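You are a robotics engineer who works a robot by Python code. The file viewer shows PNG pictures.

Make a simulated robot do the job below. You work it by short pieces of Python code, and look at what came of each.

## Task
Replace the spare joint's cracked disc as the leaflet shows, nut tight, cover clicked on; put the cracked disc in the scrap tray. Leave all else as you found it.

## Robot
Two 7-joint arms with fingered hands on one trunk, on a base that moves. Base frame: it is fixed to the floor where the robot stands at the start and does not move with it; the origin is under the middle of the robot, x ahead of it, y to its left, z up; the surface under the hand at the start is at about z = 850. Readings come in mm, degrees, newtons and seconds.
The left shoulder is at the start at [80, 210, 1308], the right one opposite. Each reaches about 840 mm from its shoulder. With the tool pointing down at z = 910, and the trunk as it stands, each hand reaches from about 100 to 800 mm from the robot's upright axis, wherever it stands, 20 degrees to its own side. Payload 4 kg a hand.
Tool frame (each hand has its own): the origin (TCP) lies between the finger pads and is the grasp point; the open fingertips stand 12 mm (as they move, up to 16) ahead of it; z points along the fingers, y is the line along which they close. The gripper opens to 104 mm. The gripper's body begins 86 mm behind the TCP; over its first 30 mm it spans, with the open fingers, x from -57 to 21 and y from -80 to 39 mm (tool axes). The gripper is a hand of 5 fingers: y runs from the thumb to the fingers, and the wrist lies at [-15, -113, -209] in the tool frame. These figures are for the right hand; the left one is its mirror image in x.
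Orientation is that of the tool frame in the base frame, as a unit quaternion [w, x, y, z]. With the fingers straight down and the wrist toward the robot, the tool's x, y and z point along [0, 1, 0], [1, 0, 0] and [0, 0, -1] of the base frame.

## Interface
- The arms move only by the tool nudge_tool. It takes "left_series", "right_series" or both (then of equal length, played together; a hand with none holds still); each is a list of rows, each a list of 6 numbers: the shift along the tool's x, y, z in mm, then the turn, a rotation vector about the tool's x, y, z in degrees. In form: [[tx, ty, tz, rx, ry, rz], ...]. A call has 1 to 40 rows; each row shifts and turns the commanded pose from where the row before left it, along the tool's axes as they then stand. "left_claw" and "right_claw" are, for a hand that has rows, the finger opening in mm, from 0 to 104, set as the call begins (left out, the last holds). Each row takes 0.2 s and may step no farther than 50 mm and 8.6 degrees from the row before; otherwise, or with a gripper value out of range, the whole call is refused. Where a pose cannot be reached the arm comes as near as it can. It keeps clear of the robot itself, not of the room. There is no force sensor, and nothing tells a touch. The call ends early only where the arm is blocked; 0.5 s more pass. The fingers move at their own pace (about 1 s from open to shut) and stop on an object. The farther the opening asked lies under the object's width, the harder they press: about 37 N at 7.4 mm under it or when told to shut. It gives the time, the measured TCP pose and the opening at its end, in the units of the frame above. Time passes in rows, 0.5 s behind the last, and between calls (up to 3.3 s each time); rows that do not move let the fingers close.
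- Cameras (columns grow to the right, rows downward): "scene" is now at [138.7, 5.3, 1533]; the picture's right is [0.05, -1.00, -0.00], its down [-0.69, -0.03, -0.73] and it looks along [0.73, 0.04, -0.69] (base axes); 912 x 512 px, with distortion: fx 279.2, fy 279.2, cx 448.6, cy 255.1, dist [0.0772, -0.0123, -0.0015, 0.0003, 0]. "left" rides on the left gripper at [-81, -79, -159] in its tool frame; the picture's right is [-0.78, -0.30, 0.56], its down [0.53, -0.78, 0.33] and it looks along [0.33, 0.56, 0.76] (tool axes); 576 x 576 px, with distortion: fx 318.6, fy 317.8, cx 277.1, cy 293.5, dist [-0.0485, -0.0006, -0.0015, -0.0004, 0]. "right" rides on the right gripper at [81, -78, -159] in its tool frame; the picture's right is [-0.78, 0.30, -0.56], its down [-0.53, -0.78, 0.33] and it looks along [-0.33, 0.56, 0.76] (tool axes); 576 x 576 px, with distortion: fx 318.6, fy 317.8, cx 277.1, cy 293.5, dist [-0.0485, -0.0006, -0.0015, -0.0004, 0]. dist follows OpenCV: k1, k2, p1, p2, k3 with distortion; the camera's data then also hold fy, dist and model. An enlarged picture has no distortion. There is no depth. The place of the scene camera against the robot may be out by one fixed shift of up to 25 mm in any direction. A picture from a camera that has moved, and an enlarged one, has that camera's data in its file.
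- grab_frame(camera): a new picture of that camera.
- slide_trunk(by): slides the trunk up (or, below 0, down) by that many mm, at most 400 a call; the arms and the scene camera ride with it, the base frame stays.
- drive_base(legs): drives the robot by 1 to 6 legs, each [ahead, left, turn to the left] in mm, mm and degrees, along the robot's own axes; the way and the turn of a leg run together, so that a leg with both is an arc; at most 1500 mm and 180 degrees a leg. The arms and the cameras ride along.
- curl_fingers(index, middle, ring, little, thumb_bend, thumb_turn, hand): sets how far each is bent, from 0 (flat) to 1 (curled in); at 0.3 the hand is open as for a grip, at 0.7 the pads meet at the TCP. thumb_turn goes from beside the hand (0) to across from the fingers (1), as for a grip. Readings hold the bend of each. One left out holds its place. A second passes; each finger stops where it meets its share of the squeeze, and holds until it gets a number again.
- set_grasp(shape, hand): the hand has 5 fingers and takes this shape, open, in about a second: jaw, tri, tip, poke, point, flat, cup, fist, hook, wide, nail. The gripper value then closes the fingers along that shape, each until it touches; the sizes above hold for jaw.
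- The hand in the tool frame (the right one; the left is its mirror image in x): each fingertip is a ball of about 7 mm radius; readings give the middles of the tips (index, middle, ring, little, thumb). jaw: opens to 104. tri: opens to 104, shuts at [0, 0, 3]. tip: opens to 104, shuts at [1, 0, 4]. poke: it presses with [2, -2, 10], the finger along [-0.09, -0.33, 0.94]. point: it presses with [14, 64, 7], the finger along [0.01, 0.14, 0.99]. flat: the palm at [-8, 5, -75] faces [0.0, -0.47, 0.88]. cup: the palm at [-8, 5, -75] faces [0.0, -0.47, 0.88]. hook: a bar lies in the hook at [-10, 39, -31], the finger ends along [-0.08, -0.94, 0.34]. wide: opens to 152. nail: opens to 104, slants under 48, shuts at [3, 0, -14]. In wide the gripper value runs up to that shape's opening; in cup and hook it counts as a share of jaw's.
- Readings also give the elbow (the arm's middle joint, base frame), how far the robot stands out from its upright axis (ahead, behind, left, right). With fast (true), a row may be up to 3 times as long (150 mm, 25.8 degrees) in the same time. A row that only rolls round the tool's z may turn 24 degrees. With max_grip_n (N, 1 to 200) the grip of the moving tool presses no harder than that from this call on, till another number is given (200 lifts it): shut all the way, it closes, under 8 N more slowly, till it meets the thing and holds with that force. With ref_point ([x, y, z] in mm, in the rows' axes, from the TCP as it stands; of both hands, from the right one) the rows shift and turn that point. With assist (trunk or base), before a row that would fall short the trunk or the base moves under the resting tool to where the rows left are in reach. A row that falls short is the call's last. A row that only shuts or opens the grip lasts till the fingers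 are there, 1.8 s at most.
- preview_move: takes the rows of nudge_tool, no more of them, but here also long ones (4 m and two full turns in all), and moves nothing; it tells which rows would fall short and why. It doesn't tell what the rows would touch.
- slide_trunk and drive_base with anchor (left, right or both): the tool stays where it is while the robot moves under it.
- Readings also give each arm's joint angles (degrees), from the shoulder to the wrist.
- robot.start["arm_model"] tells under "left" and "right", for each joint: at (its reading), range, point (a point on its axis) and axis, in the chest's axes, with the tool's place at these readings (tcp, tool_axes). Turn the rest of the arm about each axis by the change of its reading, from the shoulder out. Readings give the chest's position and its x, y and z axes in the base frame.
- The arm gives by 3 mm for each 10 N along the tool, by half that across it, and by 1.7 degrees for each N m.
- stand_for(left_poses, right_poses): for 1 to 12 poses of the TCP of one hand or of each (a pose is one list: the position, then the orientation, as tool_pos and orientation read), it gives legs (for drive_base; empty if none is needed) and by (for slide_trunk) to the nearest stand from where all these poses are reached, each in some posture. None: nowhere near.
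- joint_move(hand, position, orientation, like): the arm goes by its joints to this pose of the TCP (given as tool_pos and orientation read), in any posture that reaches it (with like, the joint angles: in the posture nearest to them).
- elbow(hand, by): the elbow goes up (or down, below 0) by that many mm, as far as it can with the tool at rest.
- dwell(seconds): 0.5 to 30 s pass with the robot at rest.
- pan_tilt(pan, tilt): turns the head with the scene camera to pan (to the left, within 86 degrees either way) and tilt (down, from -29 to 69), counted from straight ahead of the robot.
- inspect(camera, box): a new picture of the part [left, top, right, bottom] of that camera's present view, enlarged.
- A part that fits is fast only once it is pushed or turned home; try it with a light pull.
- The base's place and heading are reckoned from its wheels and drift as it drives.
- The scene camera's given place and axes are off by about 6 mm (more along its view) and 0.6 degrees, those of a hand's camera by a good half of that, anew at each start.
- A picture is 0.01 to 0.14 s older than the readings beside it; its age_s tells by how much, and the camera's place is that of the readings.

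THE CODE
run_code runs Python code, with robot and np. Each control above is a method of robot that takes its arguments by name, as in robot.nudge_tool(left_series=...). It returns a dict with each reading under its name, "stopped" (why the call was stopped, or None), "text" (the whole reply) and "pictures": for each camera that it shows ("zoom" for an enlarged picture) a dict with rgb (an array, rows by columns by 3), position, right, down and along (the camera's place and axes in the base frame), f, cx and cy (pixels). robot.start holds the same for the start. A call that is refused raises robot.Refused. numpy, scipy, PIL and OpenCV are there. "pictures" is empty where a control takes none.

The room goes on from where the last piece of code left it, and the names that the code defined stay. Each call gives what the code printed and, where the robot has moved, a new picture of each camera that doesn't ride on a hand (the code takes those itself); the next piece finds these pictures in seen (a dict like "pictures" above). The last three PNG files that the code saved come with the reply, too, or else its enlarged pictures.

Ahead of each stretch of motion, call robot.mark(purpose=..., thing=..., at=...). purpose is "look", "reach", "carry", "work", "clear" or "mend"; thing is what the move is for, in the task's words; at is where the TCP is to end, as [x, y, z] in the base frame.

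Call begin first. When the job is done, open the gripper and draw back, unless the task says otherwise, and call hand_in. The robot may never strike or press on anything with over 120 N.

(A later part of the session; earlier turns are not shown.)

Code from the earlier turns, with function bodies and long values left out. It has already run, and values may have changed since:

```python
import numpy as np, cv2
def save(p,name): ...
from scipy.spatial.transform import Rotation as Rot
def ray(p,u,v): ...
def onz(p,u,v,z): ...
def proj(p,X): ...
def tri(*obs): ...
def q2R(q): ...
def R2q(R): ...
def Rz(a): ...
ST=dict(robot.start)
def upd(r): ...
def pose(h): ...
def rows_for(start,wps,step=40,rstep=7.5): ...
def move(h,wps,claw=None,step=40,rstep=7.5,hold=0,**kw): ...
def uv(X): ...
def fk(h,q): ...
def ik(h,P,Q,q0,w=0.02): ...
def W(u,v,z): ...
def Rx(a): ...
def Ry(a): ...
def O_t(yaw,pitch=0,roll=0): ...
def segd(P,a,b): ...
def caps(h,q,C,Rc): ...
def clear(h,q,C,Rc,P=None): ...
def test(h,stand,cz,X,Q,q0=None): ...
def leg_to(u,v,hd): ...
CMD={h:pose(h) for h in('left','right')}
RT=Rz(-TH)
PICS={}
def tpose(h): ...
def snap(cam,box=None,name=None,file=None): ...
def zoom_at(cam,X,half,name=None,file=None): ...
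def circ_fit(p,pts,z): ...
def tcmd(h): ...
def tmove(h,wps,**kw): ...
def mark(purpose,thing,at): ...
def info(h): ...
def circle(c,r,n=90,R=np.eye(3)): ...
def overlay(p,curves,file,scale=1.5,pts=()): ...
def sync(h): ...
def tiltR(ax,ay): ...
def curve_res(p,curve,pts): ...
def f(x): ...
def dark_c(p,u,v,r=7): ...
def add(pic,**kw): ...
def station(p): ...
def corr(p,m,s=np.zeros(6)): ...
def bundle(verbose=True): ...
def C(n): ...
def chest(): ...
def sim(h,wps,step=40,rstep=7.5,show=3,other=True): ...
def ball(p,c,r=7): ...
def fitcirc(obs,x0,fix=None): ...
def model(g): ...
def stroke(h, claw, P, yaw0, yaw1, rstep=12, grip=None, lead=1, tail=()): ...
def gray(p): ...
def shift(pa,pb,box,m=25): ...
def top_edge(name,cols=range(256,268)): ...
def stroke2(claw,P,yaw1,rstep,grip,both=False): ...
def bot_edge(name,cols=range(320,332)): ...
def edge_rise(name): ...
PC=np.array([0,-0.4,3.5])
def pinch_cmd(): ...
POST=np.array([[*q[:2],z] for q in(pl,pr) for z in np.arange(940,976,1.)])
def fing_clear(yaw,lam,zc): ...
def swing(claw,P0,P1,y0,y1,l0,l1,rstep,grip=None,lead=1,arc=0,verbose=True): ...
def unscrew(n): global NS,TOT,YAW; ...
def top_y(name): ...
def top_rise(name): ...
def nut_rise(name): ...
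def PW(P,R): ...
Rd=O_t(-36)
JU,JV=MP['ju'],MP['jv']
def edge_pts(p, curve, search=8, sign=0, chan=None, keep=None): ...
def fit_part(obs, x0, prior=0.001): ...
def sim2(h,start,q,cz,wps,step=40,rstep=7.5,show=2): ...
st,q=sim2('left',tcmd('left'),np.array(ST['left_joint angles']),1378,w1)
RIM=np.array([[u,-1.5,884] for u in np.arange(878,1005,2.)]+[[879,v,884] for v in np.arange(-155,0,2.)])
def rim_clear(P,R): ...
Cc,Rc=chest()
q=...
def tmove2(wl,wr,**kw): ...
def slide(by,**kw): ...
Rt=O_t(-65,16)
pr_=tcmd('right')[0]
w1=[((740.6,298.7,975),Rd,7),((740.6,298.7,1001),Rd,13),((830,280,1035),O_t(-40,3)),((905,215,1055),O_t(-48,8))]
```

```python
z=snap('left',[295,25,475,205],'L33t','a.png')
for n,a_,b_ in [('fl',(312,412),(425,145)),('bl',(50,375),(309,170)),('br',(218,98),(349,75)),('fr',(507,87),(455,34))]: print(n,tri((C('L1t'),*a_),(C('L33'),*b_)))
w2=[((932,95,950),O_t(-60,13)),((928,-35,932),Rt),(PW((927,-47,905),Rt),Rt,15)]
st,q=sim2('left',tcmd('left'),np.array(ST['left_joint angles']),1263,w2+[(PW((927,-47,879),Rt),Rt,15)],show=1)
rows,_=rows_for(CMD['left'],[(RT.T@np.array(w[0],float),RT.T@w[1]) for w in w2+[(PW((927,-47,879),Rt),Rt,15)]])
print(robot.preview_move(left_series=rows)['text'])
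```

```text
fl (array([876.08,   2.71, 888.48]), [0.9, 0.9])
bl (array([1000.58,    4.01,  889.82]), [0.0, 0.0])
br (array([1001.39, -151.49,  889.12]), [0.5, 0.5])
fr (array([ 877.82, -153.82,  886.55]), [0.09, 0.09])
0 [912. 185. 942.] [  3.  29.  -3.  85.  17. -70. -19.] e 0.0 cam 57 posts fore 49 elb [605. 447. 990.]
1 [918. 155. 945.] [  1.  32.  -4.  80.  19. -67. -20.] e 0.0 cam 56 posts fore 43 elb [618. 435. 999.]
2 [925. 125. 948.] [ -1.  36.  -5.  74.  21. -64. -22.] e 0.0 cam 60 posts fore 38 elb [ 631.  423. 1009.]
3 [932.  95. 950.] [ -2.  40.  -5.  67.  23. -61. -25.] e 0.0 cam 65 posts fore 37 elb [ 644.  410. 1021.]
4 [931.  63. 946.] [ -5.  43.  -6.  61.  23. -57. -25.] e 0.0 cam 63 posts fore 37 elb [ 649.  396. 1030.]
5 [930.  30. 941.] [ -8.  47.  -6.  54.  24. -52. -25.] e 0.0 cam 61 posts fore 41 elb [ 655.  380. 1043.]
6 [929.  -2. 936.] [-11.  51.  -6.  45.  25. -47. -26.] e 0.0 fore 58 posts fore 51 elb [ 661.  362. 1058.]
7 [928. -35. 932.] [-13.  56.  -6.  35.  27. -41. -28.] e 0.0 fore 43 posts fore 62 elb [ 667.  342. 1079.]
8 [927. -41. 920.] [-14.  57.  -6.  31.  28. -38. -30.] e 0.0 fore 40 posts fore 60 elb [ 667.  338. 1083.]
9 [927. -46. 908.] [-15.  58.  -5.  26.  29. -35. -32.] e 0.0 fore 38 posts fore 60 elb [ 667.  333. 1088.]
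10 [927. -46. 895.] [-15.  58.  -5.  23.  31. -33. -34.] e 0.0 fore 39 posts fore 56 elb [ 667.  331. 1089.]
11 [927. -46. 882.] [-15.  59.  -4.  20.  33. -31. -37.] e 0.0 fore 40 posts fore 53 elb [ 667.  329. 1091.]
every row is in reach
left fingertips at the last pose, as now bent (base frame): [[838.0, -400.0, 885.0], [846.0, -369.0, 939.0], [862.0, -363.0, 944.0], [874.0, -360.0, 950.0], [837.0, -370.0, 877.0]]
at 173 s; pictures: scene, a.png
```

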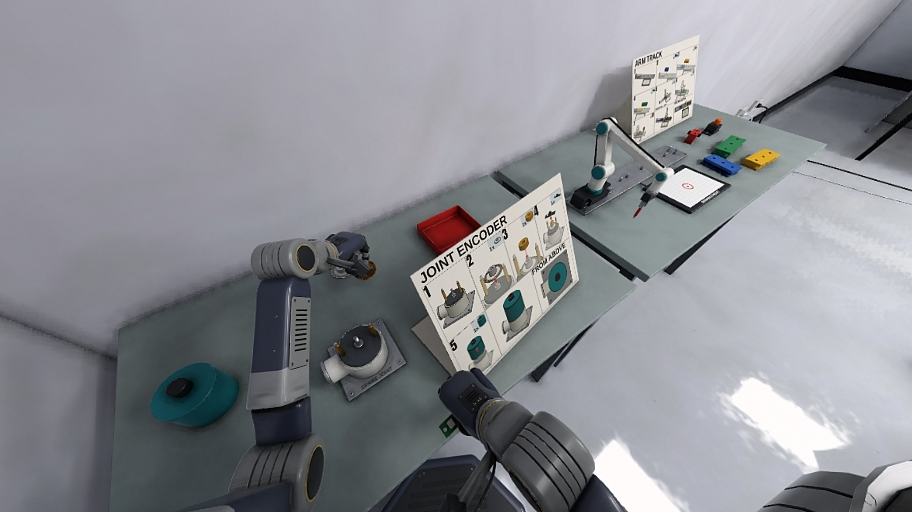

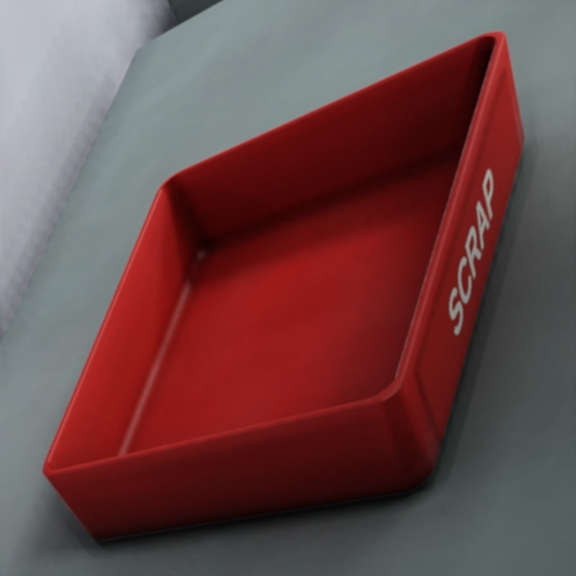

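```python
r=tmove('left',w2,step=33); info('left')
Cc,Rc=chest(); print(clear('left',np.array(ST['left_joint angles']),Cc,Rc))
snap('left',[170,170,470,470],'L34','a.png')
snap('scene',[300,170,520,400],None,'b.png')
snap('right',None,None,'c.png')
```

```text
left pos [920.76 -51.35 909.8 ] err [-5.99 -4.88  1.33] rot [ 0.02 -0.   -0.16] w 15.6 t 176.4
q [-15.0, 56.4, -6.6, 30.2, 27.9, -36.6, -28.5] elbow [ 665.82  334.49 1082.7 ] chest [431.9, 217.0, 1263.3] 
 tips [[-0.5, 12.7, 4.5], [9.1, -3.3, -55.8], [25.2, -5.2, -63.6], [36.9, -6.5, -68.6], [-0.2, -18.5, 3.4]] bend [0.64, 0.99, 1.0, 1.0, 0.62, 1.0]
{'upper': 109, 'elbow': 90, 'fore': 35, 'wrist': 94, 'hand': 113, 'fing': 206, 'cam': 60}
at 176 s; pictures: scene, a.png, b.png, c.png
```

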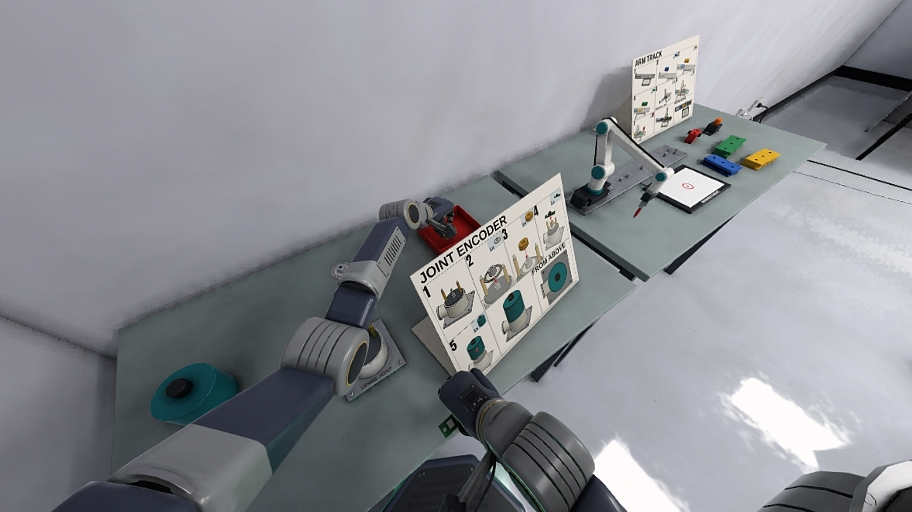

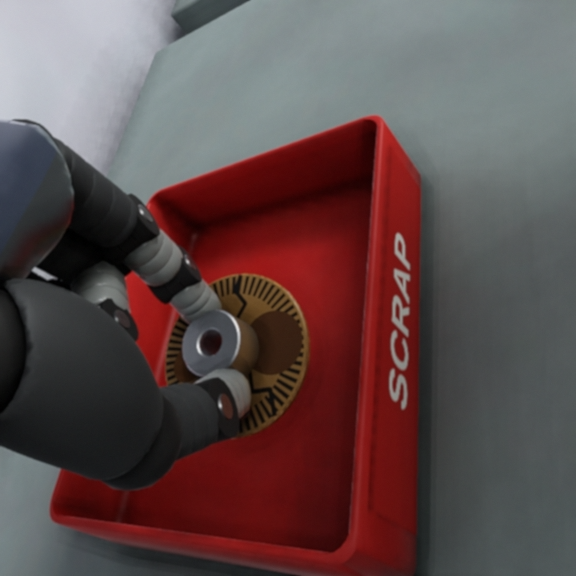

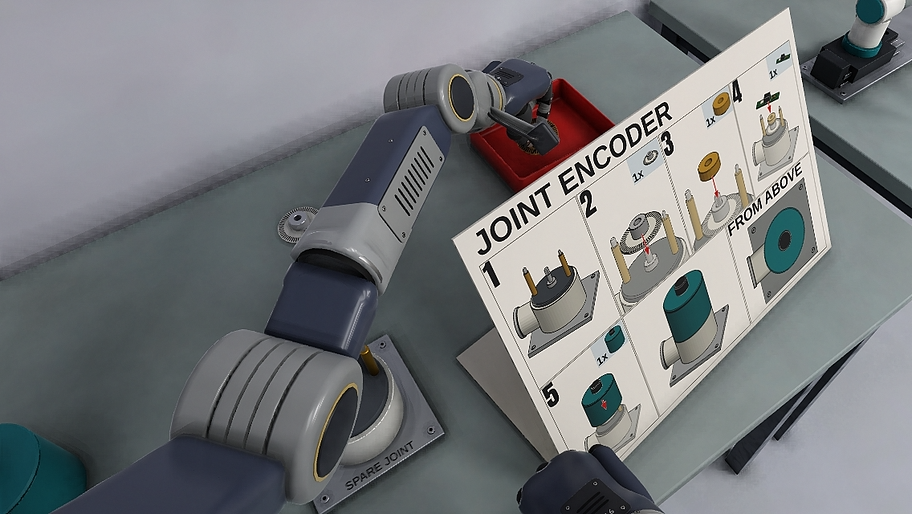

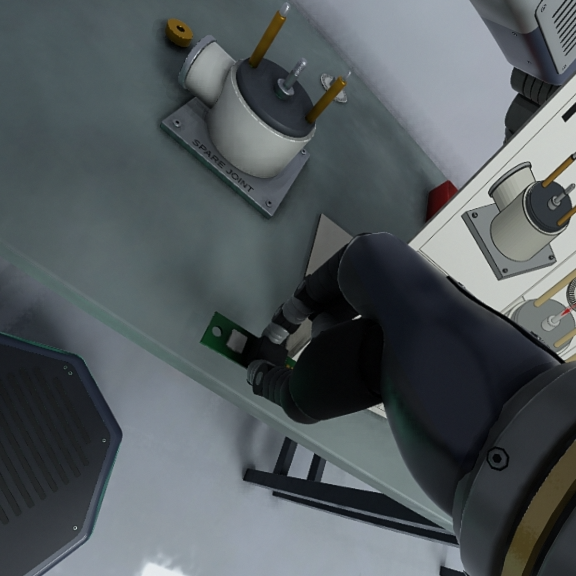

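```python
Rt=O_t(-65,14.5)
r=tmove('left',[(PW((930,-47,878),Rt),Rt,10)])
snap('left',[170,170,470,470],'L35','a.png')
mark('clear','cracked disc',(928,-35,935))
r=tmove('left',[],claw=30,hold=2)
snap('left',[170,170,470,470],'L36','b.png')
```

```text
left pos [924.67 -49.8  882.5 ] err [-5.13 -3.25  1.01] rot [-0.07 -0.07 -0.05] w 15.6 t 177.5
left pos [924.5  -49.66 882.4 ] err [-5.29 -3.1   0.91] rot [-0.07 -0.07 -0.05] w 29.3 t 179.2
at 179 s; pictures: scene, a.png, b.png
```

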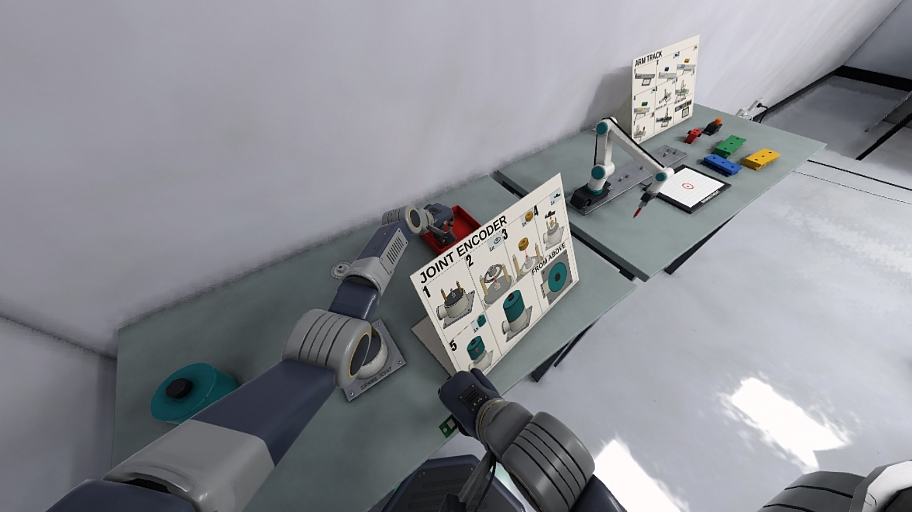

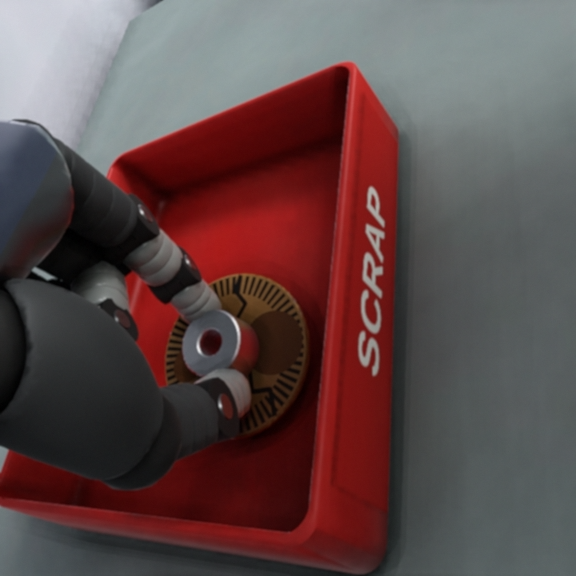

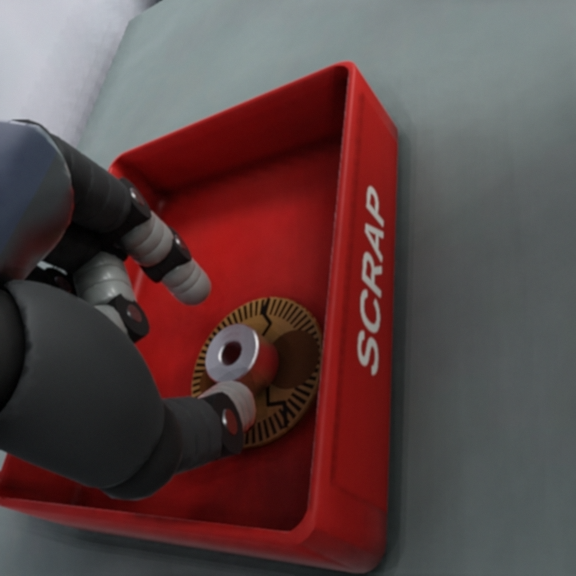

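```python
save(PICS['L1d'],'a.png'); save(PICS['L7d'],'b.png')
Rd=O_t(-30)
w3=[(PW((930,-42,925),Rt),Rt,16),((950,60,950),O_t(-54,9)),((990,190,935),O_t(-38,2)),(PW((1008,252,895),Rd),Rd,25)]
st,q=sim2('left',tcmd('left'),np.array(ST['left_joint angles']),1263,w3+[(PW((1008,252,860),Rd),Rd,15)],show=1)
```

```text
0 [930. -45. 897.] [-15.  60.  -6.  22.  31. -34. -33.] e 0.0 fore 38 posts fore 63 elb [ 672.  329. 1096.]
1 [930. -43. 913.] [-14.  59.  -6.  26.  29. -37. -30.] e 0.0 fore 39 posts fore 66 elb [ 672.  332. 1093.]
2 [930. -42. 928.] [-14.  59.  -7.  30.  27. -40. -28.] e 0.0 fore 39 posts fore 70 elb [ 673.  334. 1091.]
3 [937.  -8. 936.] [-11.  54.  -7.  40.  22. -47. -21.] e 0.0 fore 52 posts elbow 61 elb [ 670.  353. 1072.]
4 [943.  26. 943.] [ -9.  51.  -7.  49.  18. -53. -17.] e 0.0 fore 65 posts fore 52 elb [ 667.  367. 1059.]
5 [950.  60. 950.] [ -6.  49.  -7.  55.  15. -58. -14.] e 0.0 cam 75 posts fore 48 elb [ 665.  380. 1050.]
6 [960.  92. 946.] [ -4.  47.  -6.  59.  13. -62. -12.] e 0.0 cam 88 posts fore 45 elb [ 664.  391. 1042.]
7 [970. 125. 942.] [ -2.  45.  -5.  61.  11. -64. -10.] e 0.0 cam 103 posts fore 44 elb [ 663.  401. 1037.]
8 [980. 157. 939.] [  1.  44.  -4.  63.   9. -67.  -9.] e 0.0 cam 118 posts fore 45 elb [ 663.  410. 1033.]
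9 [990. 190. 935.] [  3.  43.  -4.  65.   8. -69.  -8.] e 0.0 cam 134 posts fore 48 elb [ 663.  419. 1030.]
10 [996. 211. 923.] [  5.  42.  -3.  65.   7. -68.  -7.] e 0.0 cam 145 posts fore 48 elb [ 660.  426. 1025.]
11 [1002.  231.  911.] [  6.  40.  -2.  65.   6. -68.  -7.] e 0.0 cam 157 posts fore 48 elb [ 657.  432. 1022.]
12 [1008.  252.  898.] [  8.  39.  -2.  64.   5. -67.  -7.] e 0.0 cam 171 posts fore 50 elb [ 655.  438. 1018.]
13 [1008.  252.  887.] [  8.  39.  -2.  63.   5. -65.  -7.] e 0.0 cam 173 posts fore 46 elb [ 653.  439. 1016.]
14 [1008.  252.  875.] [  8.  38.  -2.  62.   5. -63.  -7.] e 0.0 cam 177 posts fore 42 elb [ 650.  440. 1015.]
15 [1008.  252.  864.] [  8.  37.  -2.  60.   5. -61.  -7.] e 0.0 fore 181 posts fore 39 elb [ 648.  441. 1013.]
at 179 s; pictures: a.png, b.png
```

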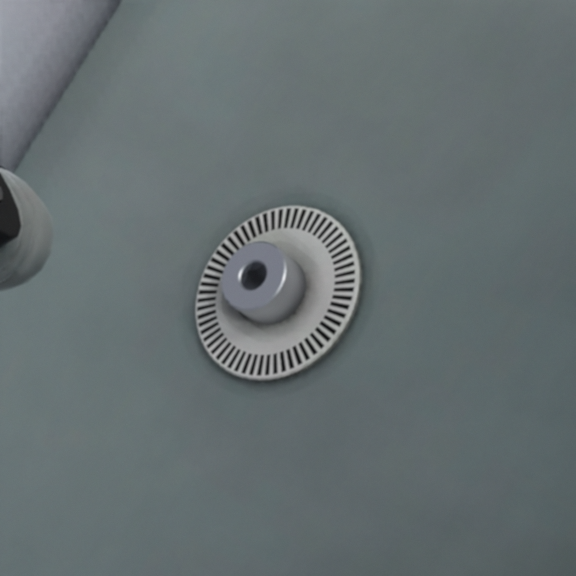

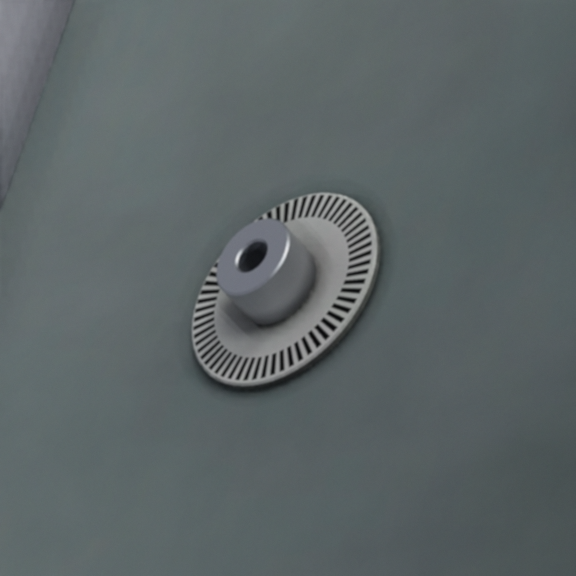

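```python
D,e=tri((C('L1d'),253,275),(C('L7d'),252,255)); print(D,e)
mark('reach','new disc',(D[0],D[1],863))
w3[-1]=(PW((D[0]+4,D[1]+3,886),Rd),Rd,25)
r=tmove('left',w3,claw=28); info('left')
a=zoom_at('left',D,70,'L37d','a.png')
b=zoom_at('scene',D,20,'S37d','b.png')
c=zoom_at('right',D,40,'R37d','c.png')
```

```text
[1002.66  251.45  866.09] [0.19, 0.19]
left pos [1003.46  250.49  892.2 ] err [-3.55 -3.77  2.7 ] rot [ 0.26  0.22 -0.12] w 28.5 t 182.5
q [7.8, 37.9, -2.3, 65.5, 5.1, -66.7, -6.2] elbow [ 651.81  437.79 1015.7 ] chest [431.1, 216.7, 1263.9] 
 tips [[0.1, 22.2, 4.1], [8.8, -4.0, -47.4], [24.7, -6.9, -56.3], [35.6, -8.1, -62.2], [0.2, -22.5, 3.3]] bend [0.58, 0.93, 0.95, 0.96, 0.58, 1.0]
at 182 s; pictures: scene, a.png, b.png, c.png
```

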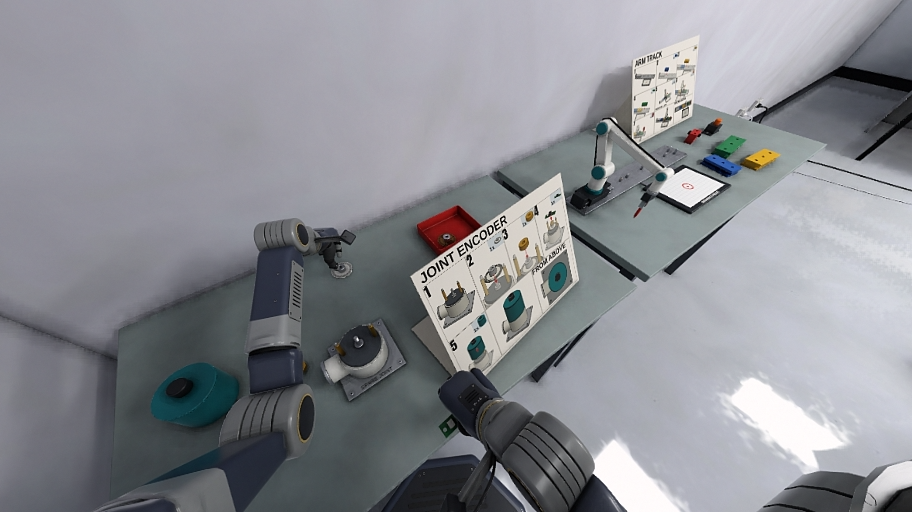

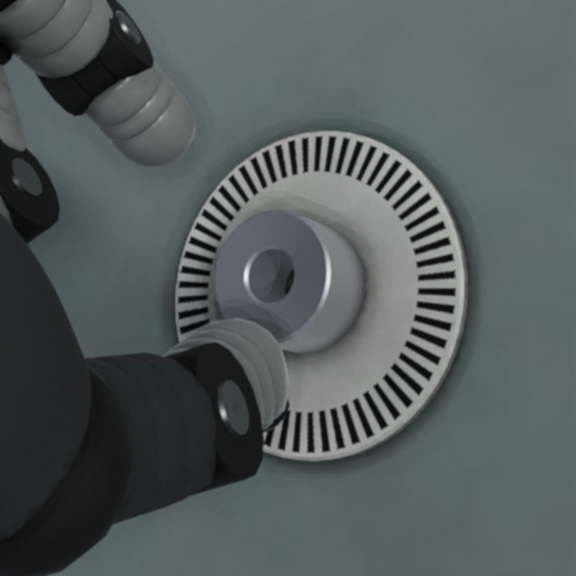

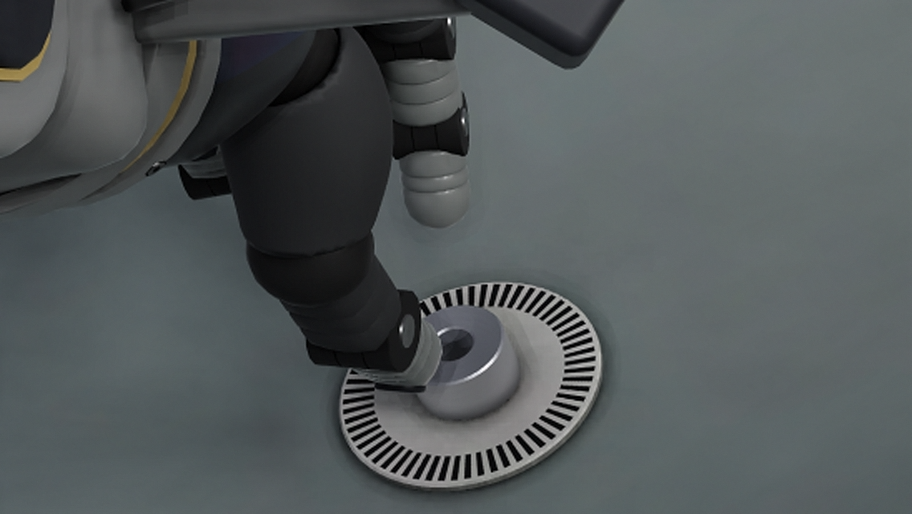

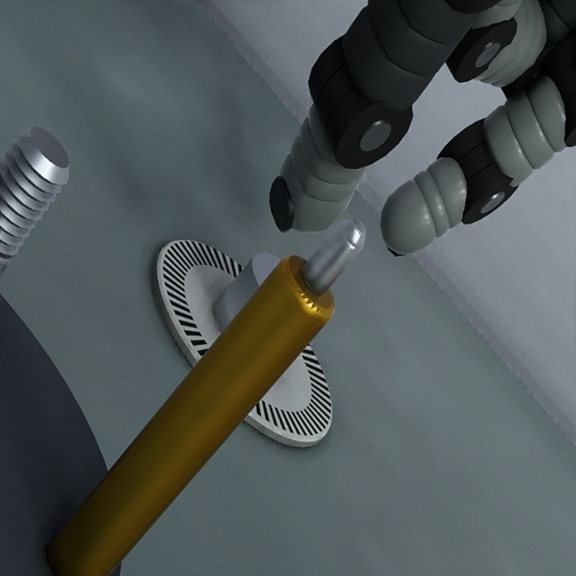

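```python
obs=[('L37d',0,10.9,[(277,210),(312,226),(331,270),(318,315),(214,275),(235,228)]),('L37d',0,4.6,[(272,248),(295,275),(265,303),(243,278)]),
 ('L37d',-14.1,28,[(330,130),(400,152),(450,215),(463,290),(440,375),(380,440),(320,460),(176,300),(198,215),(255,153)]),
 ('S37d',-14.1,28,[(341,415),(380,470),(450,487),(530,463),(585,410),(602,360),(570,300),(510,282),(450,288)]),
 ('R37d',-14.1,28,[(180,240),(158,265),(175,325),(270,430),(310,443),(332,415),(230,252)])]
x,e=fit_part(obs[:3],[*D,0,0]); print(x,e)
x2,e=fit_part(obs,[*D,0,0]); print(x2,e)
print(onz(C('L37d'),269,275.5,866.2))
p,R=tpose('left'); print('pinch',p+R@PC)
print('index',tri((C('L37d'),157,126),(C('S37d'),437,198),(C('R37d'),413,222)),p+R@np.array(ST['left_fingertips'][0]))
overlay(C('L37d'),[circle(x2[:3],10.9),circle(x2[:3],4.6),circle(x2[:3]-[0,0,14.1],28)],'a.png')
```

```text
[1003.85  251.8   865.33   -0.48   -0.36] 1.01
[1002.59  251.32  867.71   -0.4     0.01] 1.91
[1003.53  251.78  866.2 ]
pinch [1003.1  250.7  888.7]
index (array([1021.34,  239.31,  890.08]), [0.46, 0.96, 1.24]) [1022.69  239.45  887.97]
at 182 s; pictures: a.png
```

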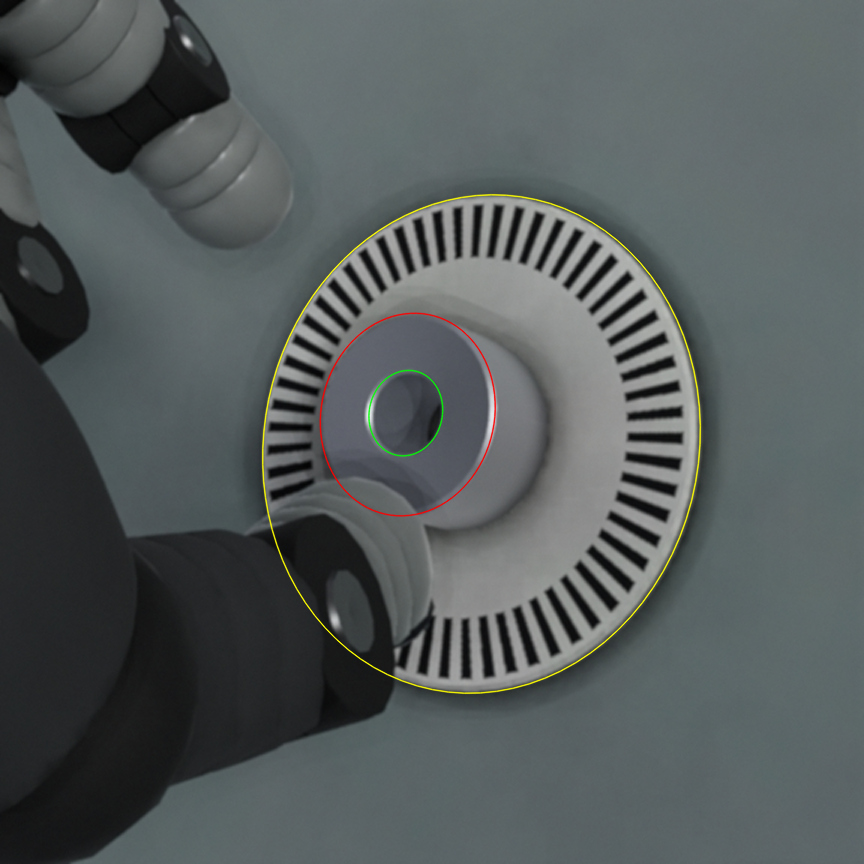

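```python
pc=pinch_cmd()
r=tmove('left',[(PW(pc+[0.5,1.1,-18],Rd),Rd,10),(PW(pc+[0.5,1.1,-28],Rd),Rd,10)])
p,R=tpose('left'); print('pinch',p+R@PC)
a=snap('left',[205,270,345,410],'L38d','a.png')
print(shift(PICS['L29j'],a,(335,290,415,400),20))
b=zoom_at('scene',D,20,'S38d','b.png')
```

```text
left pos [1002.81  250.23  865.4 ] err [-4.7  -5.13  3.9 ] rot [ 0.02  0.32 -0.23] w 28.5 t 183.6
pinch [1002.44  250.43  861.9 ]
(array([-10.53,  -0.12]), 0.4724877178668976)
at 184 s; pictures: scene, a.png, b.png
```

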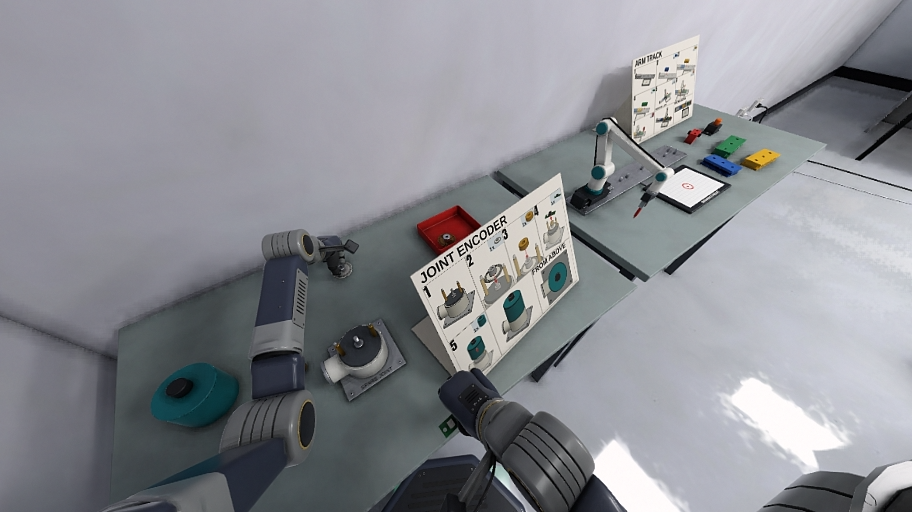

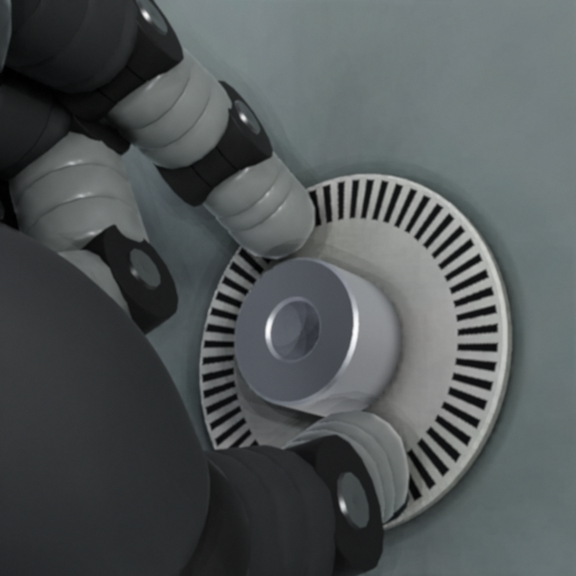

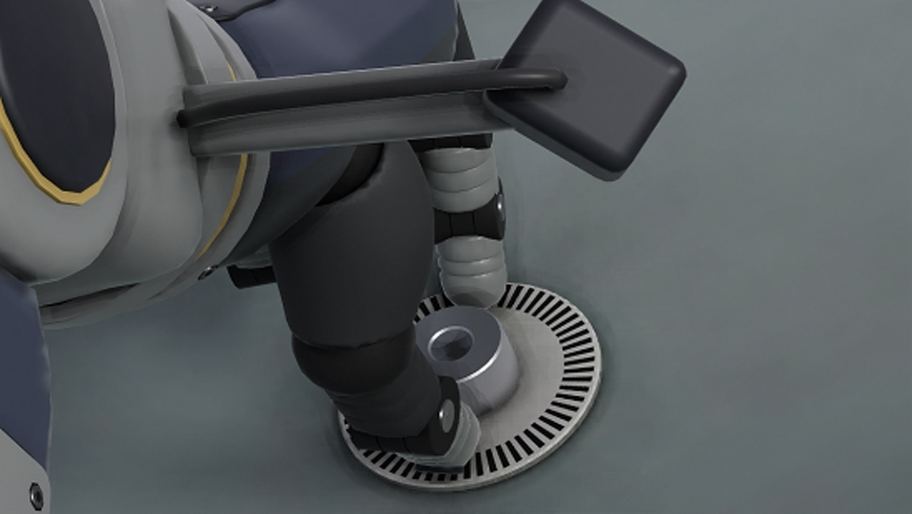

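```python
pc=pinch_cmd()
r=tmove('left',[(PW(pc+[1.0,1.5,-0.7],Rd),Rd,10)])
a=snap('left',[205,270,345,410],'L39d','a.png'); d,s=shift(PICS['L38d'],a,(255,285,365,385),25); print(d,s)
if 5<d[0]<20:
    r=tmove('left',[],claw=0,hold=1,max_grip_n=10); info('left')
    a=snap('left',[205,270,345,410],'L40d','b.png')
```

```text
left pos [1004.66  249.89  863.5 ] err [-3.85 -6.97  2.7 ] rot [ 0.11  0.4  -0.23] w 26.4 t 185.0
[-5.18 -8.3 ] 0.9503072500228882
at 185 s; pictures: scene, a.png
```

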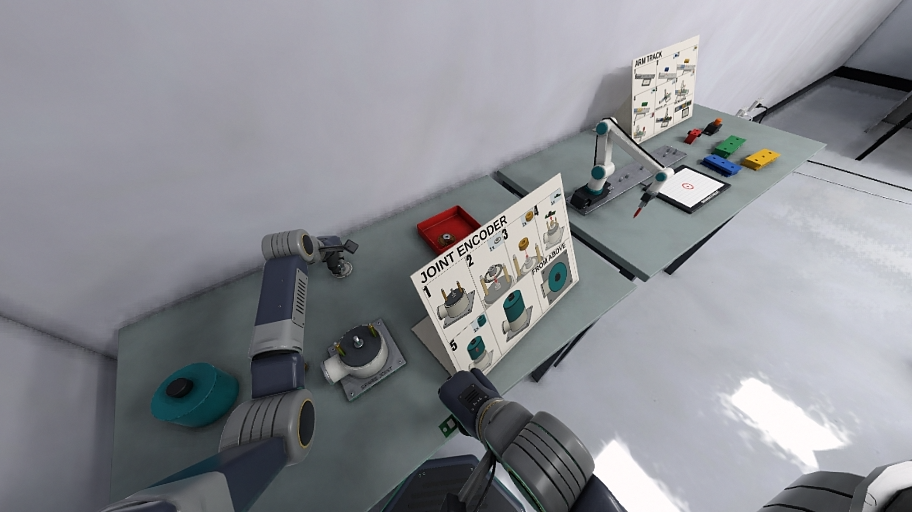

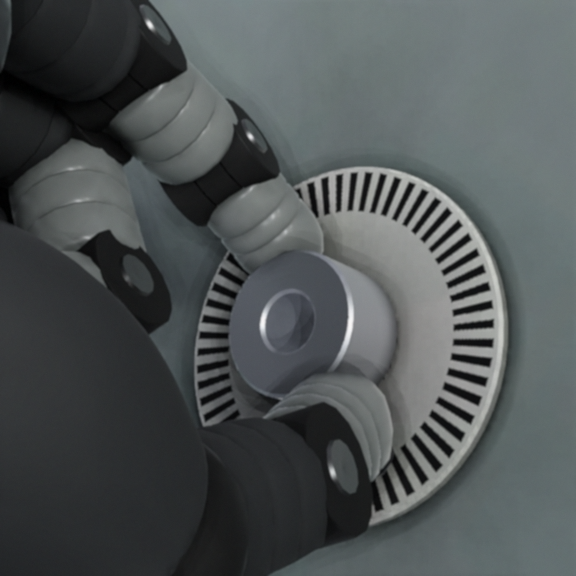

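```python
info('left'); print(ST['left_width'],tpose('left')[0],ST['stopped']); print(r['text'])
a=snap('left',[205,270,345,410],'L39e','a.png'); print(PICS['L39d']['age_s'],a['age_s'])
b=zoom_at('scene',D,20,'S39d','b.png')
c=zoom_at('right',D,40,'R39d','c.png')
```

```text
q [8.0, 36.5, -2.1, 62.0, 5.5, -61.9, -6.9] elbow [ 644.99  442.51 1010.9 ] chest [431.0, 216.7, 1263.9] 
 tips [[-0.8, 15.7, 3.6], [9.9, -3.6, -50.2], [25.3, -6.4, -58.9], [35.4, -7.7, -64.2], [-1.3, -16.0, 2.0]] bend [0.64, 0.95, 0.97, 0.98, 0.61, 1.0]
26.4 [1004.66  249.89  863.5 ] None
time_s: 185.0
left_tool_pos: [1026.1, -137.5, 863.5]
left_orientation: [-0.003, 0.945, 0.327, -0.002]
left_width: 26.4
left_shape: tip
left_bend: [0.64, 0.95, 0.97, 0.98, 0.61, 1.0]
left_fingertips: [[-0.8, 15.7, 3.6], [9.9, -3.6, -50.2], [25.3, -6.4, -58.9], [35.4, -7.7, -64.2], [-1.3, -16.0, 2.0]]
left_joint angles: [8.0, 36.5, -2.1, 62.0, 5.5, -61.9, -6.9]
left_elbow: [762.6, 174.0, 1010.9]
right_tool_pos: [558.4, 0.7, 915.1]
right_orientation: [-0.001, 0.811, 0.585, -0.002]
right_width: 11.1
right_shape: tip
right_bend: [0.65, 1.0, 1.0, 1.0, 0.65, 1.0]
right_fingertips: [[1.7, 12.0, 4.2], [-7.9, -1.9, -59.1], [-24.9, -3.7, -65.7], [-37.0, -5.6, -70.3], [0.0, -13.1, 3.6]]
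right_joint angles: [-19.3, -27.2, -23.0, 135.6, -12.9, -73.1, 2.8]
right_elbow: [181.9, 101.7, 1004.2]
left joints allow a turn about the tool's z of: [70.0, -90.0]
trunk travel left (down, up): [-638.0, 202.0]
robot x, y, heading: [433.2, 217.0, -51.7]
stands out: [692.0, 270.0, 311.0, 342.0]
chest position: [431.0, 216.7, 1263.9]
chest axes: [[0.6192, -0.7852, -0.0017], [0.7852, 0.6192, -0.0002], [0.0012, -0.0012, 1.0]]
head pan, tilt: [-4.9, 50.1]
0.043 0.043
at 185 s; pictures: a.png, b.png, c.png
```

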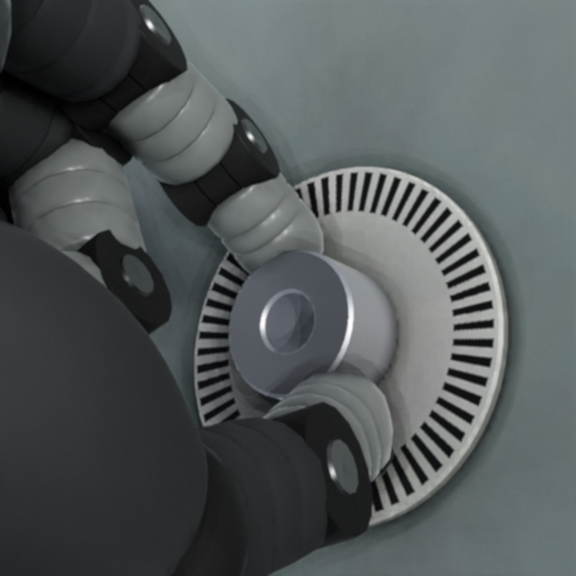

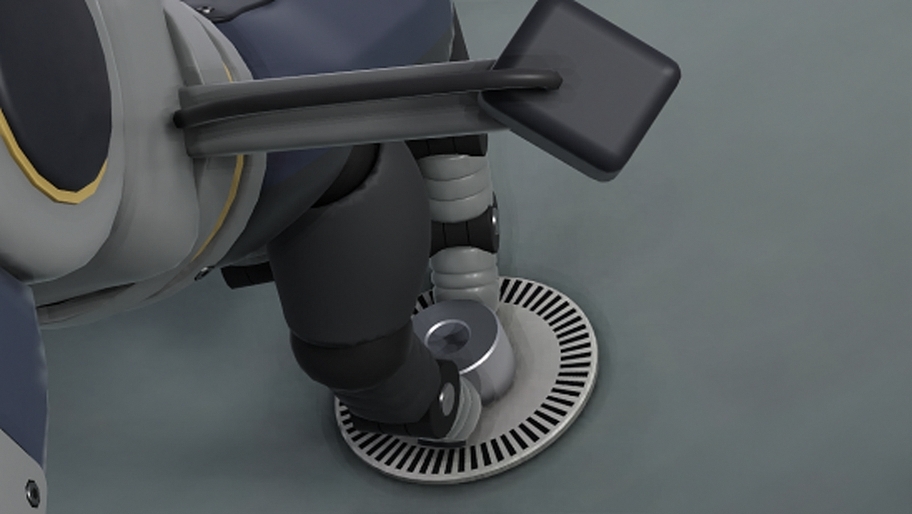

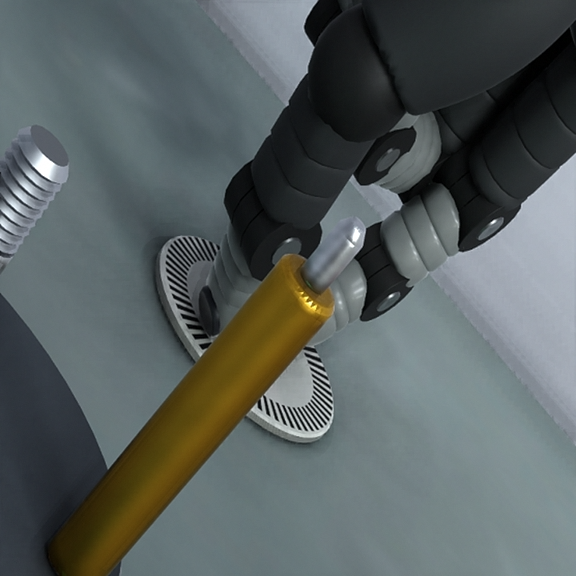

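```python
obs=[('L39e',0,10.9,[(297,250),(335,270),(353,315),(340,358),(229,325),(250,274),(245,378)]),('L39e',0,4.6,[(290,289),(315,318),(283,354),(260,323)]),
 ('L39e',-14.1,28,[(368,167),(440,190),(490,255),(505,330),(485,420),(430,490),(385,520),(195,360),(215,275),(300,183)])]
x,e=fit_part(obs,[*D,0,0]); p,R=tpose('left'); print(x,e,'tool',R.T@(x[:3]-p))
obs=[('L31j',0,10.9,[(320,263),(360,280),(376,325),(362,372),(246,350),(262,295),(262,392)]),('L31j',0,4.6,[(312,302),(337,330),(303,366),(279,338)]),
 ('L31j',-14.1,28,[(380,184),(440,200),(500,265),(521,350),(500,440),(450,510),(203,400),(215,320)])]
x,e=fit_part(obs,[739,297,964,0,0]); p,R=PICS['L31j']['hand']['left']; print(x,e,'tool',R.T@(x[:3]-p))
for n,(u,v),zt in [('L29j',(306,333),944.5),('L38d',(293,328),866.0),('L39e',(287,321),866.0)]:
    p,R=PICS[n]['hand']['left']; print(n,R.T@(onz(C(n),u,v,zt)-p))
print(shift(PICS['S38d'],PICS['S39d'],(520,380,610,470),20),shift(PICS['R37d'],PICS['R39d'],(255,385,340,450),20),shift(PICS['R37d'],PICS['R39d'],(150,235,195,330),20))
```

```text
[1005.4   251.17  866.3     0.17    0.03] 1.07 tool [ 1.48 -0.03 -2.8 ]
[739.34 296.89 961.54   3.78  -1.76] 1.58 tool [0.36 0.03 1.46]
L29j [-0.81 -0.8  -1.89]
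L38d [ 0.85  0.13 -0.6 ]
L39e [ 1.81  0.38 -2.51]
(array([-4.5 , -5.37]), 0.9721357226371765) (array([ 1.2 , -4.04]), 0.9532055258750916) (array([ 2.06, -6.04]), 0.8180949091911316)
at 185 s; pictures: none, as the robot has not moved
```

```python
mark('mend','new disc',(1005.4,251.2,864.7))
pc=pinch_cmd(); ex=Rd@np.array([1.,0,0])
r=tmove('left',[(PW(pc+[0,0,1.2],Rd),Rd,10),(PW(pc+2.0*ex+[0,0,1.8],Rd),Rd,1.1)],claw=33); info('left')
a=snap('left',[205,270,345,410],'L41d','a.png'); d,s=shift(PICS['L38d'],a,(255,285,365,385),25); print(d,s)
p,R=tpose('left'); print(R.T@(onz(C(a),293+d[0],328+d[1],866.0)-p))
```

```text
left pos [1005.02  253.04  863.8 ] err [-4.49 -5.54  1.2 ] rot [ 0.02  0.32 -0.33] w 28.5 t 185.9
q [8.3, 36.5, -2.0, 62.0, 5.8, -62.0, -7.4] elbow [ 645.06  440.17 1010.  ] chest [431.0, 216.7, 1263.9] 
 tips [[-0.8, 18.3, 3.4], [9.4, -3.5, -50.0], [24.0, -6.6, -58.8], [35.4, -7.7, -64.2], [-0.4, -19.6, 2.0]] bend [0.62, 0.95, 0.97, 0.98, 0.6, 1.0]
[  3.75 -11.04] 0.9922953844070435
[-1.38  2.16 -2.21]
at 186 s; pictures: scene, a.png
```

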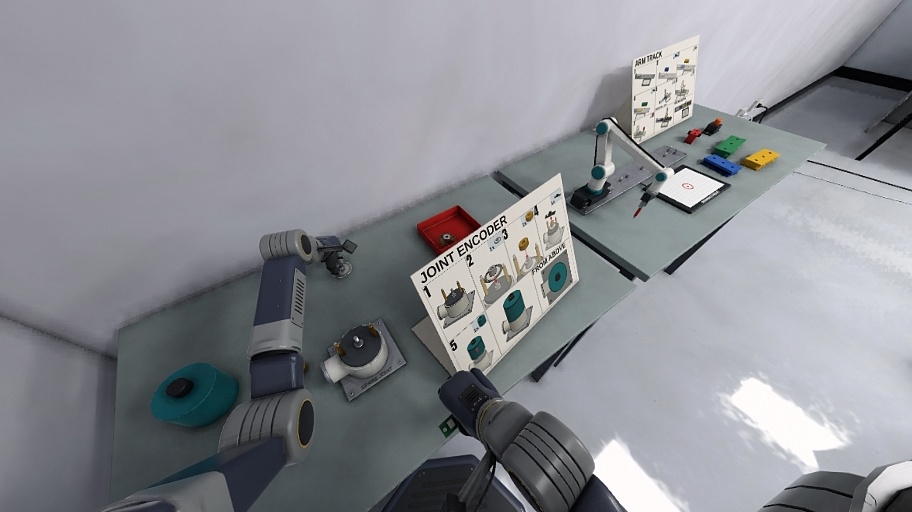

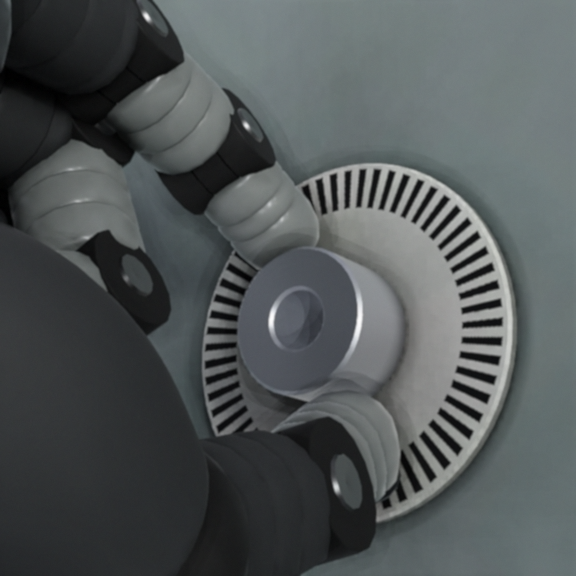

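```python
r=tmove('left',[],claw=0,hold=1,max_grip_n=10); info('left')
a=snap('left',[205,270,345,410],'L42d','a.png')
mark('carry','new disc',(JU,JV,942))
pc=pinch_cmd()
r=tmove('left',[(PW(pc+[0,0,16],Rd),Rd,8),(PW(pc+[-15,2,50],Rd),Rd,18)]); info('left')
a=snap('left',[205,270,345,410],'L43d','b.png')
p,R=tpose('left')
c=zoom_at('right',p-[0,0,5],40,'R43d','c.png')
b=zoom_at('scene',p-[0,0,5],20,'S43d')
```

```text
left pos [1006.94  253.37  865.5 ] err [-2.57 -5.22  2.9 ] rot [ 0.02  0.32 -0.23] w 14.4 t 186.8
q [8.3, 36.6, -2.0, 62.1, 5.8, -62.1, -7.4] elbow [ 647.06  443.01 1010.  ] chest [431.0, 216.6, 1263.9] 
 tips [[0.1, 15.6, 4.4], [8.2, -4.1, -46.8], [25.9, -6.3, -56.7], [36.8, -7.7, -61.6], [-0.1, -16.8, 2.8]] bend [0.62, 0.93, 0.95, 0.96, 0.64, 1.0]
left pos [990.72 257.38 914.8 ] err [-3.79 -3.2   2.2 ] rot [ 0.02  0.32 -0.23] w 14.6 t 188.3
q [8.2, 36.7, -2.1, 72.0, 5.2, -72.0, -6.1] elbow [ 646.21  440.52 1011.  ] chest [431.0, 216.7, 1263.9] 
 tips [[0.3, 15.2, 4.5], [7.6, -3.2, -58.0], [24.4, -4.5, -64.8], [36.8, -5.1, -71.2], [0.0, -15.1, 2.8]] bend [0.63, 1.0, 1.0, 1.0, 0.65, 1.0]
at 188 s; pictures: scene, a.png, b.png, c.png
```

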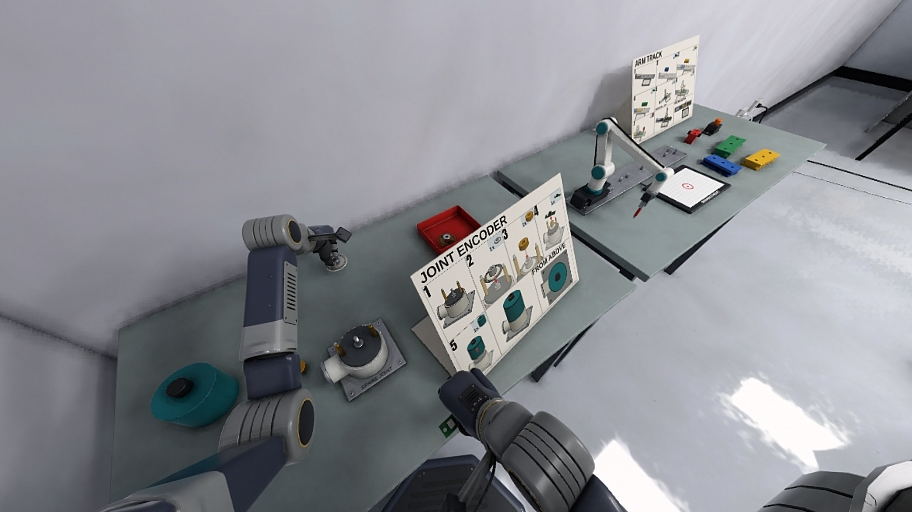

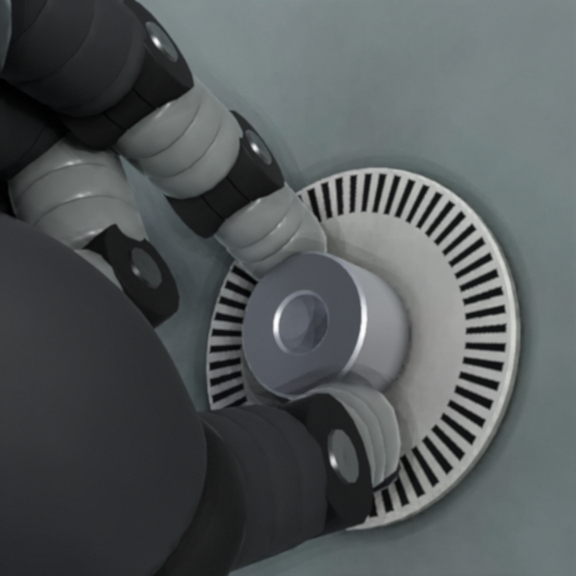

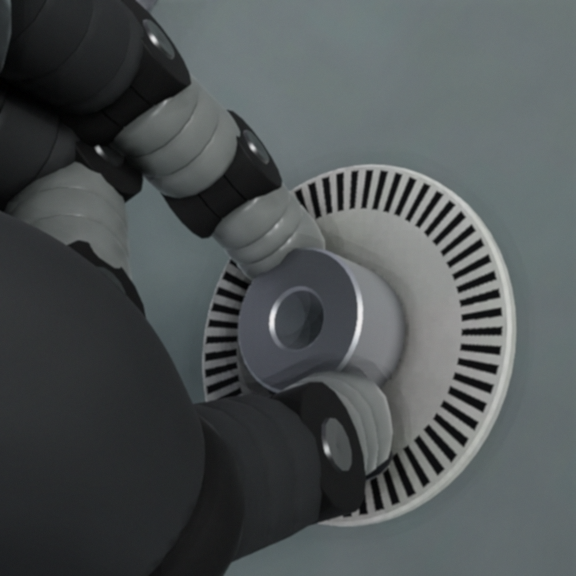

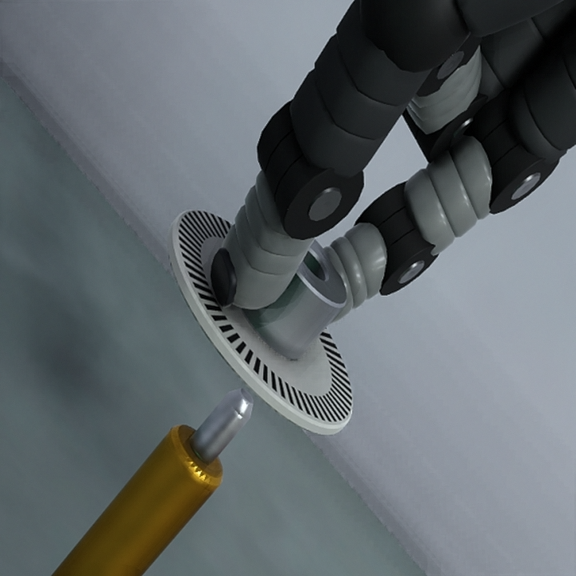

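```python
def auto_pts(n,c,r,R,search=5,arc=None,N=72):
    cv=circle(c,r,N+1,R); pts=edge_pts(C(n),cv,search)
    return pts
def disc_fit_left(n,x0,show=None):
    # uses the inner ring of the stripes, the hub's top rim and the bore, as seen by the left camera
    pass
obs=[('L43d',0,10.9,[(305,246),(343,266),(362,310),(350,355),(238,322),(255,276),(252,372)]),('L43d',0,4.6,[(298,286),(323,315),(292,350),(269,320)]),
 ('L43d',-14.1,28,[(372,164),(440,185),(495,250),(511,325),(492,420),(435,492),(370,523),(203,360),(220,275),(305,182)]),
 ('R43d',0,10.9,[(346,296),(338,305),(316,292),(330,258)]),
 ('R43d',-14.1,28,[(190,210),(174,235),(200,305),(260,378),(315,421),(342,424),(353,405),(335,345)])]
x,e=fit_part(obs,[990,257,915,0,0]); p,R=PICS['L43d']['hand']['left']; print(x,e,'tool',R.T@(x[:3]-p))
x1,e=fit_part(obs[:3],[990,257,915,0,0]); print(x1,e,'tool',R.T@(x1[:3]-p))
Rx_=tiltR(x[3],x[4]); 
for n,fn in(('L43d','a.png'),('R43d','b.png')): overlay(C(n),[circle(x[:3],10.9,90,Rx_),circle(x[:3],4.6,90,Rx_),circle(x[:3]-14.1*Rx_[:,2],28,90,Rx_)],fn)
slide(115,anchor='right'); info('right'); info('left')
```

```text
[990.83 257.06 918.11  -0.02   0.33] 1.79 tool [-0.24  0.23 -3.31]
[991.5  257.36 916.86   0.12  -0.51] 1.11 tool [ 0.37  0.68 -2.07]
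slide None 114.59999999999991
left [ 991.12  258.29 1030.  ] err [-3.39 -2.29  2.4 ]
right [518.76 206.36 914.7 ] err [-1.24  1.36 -0.3 ]
q [-19.7, -33.1, -16.4, 115.9, -10.1, -47.1, 1.7] elbow [ 103.09  167.19 1137.9 ] chest [431.9, 216.5, 1378.5] 
 tips [[1.7, 12.0, 4.2], [-7.9, -1.9, -59.1], [-24.9, -3.7, -65.7], [-37.0, -5.6, -70.3], [0.0, -14.4, 2.6]] bend [0.66, 1.0, 1.0, 1.0, 0.65, 1.0]
q [8.4, 36.7, -2.5, 72.0, 5.4, -72.0, -6.0] elbow [ 647.51  444.58 1126.5 ] chest [431.9, 216.5, 1378.5] 
 tips [[0.3, 15.2, 4.5], [7.6, -3.2, -58.0], [24.4, -4.5, -64.8], [36.8, -5.1, -71.2], [0.0, -15.1, 2.8]] bend [0.63, 1.0, 1.0, 1.0, 0.66, 1.0]
at 191 s; pictures: scene, a.png, b.png
```

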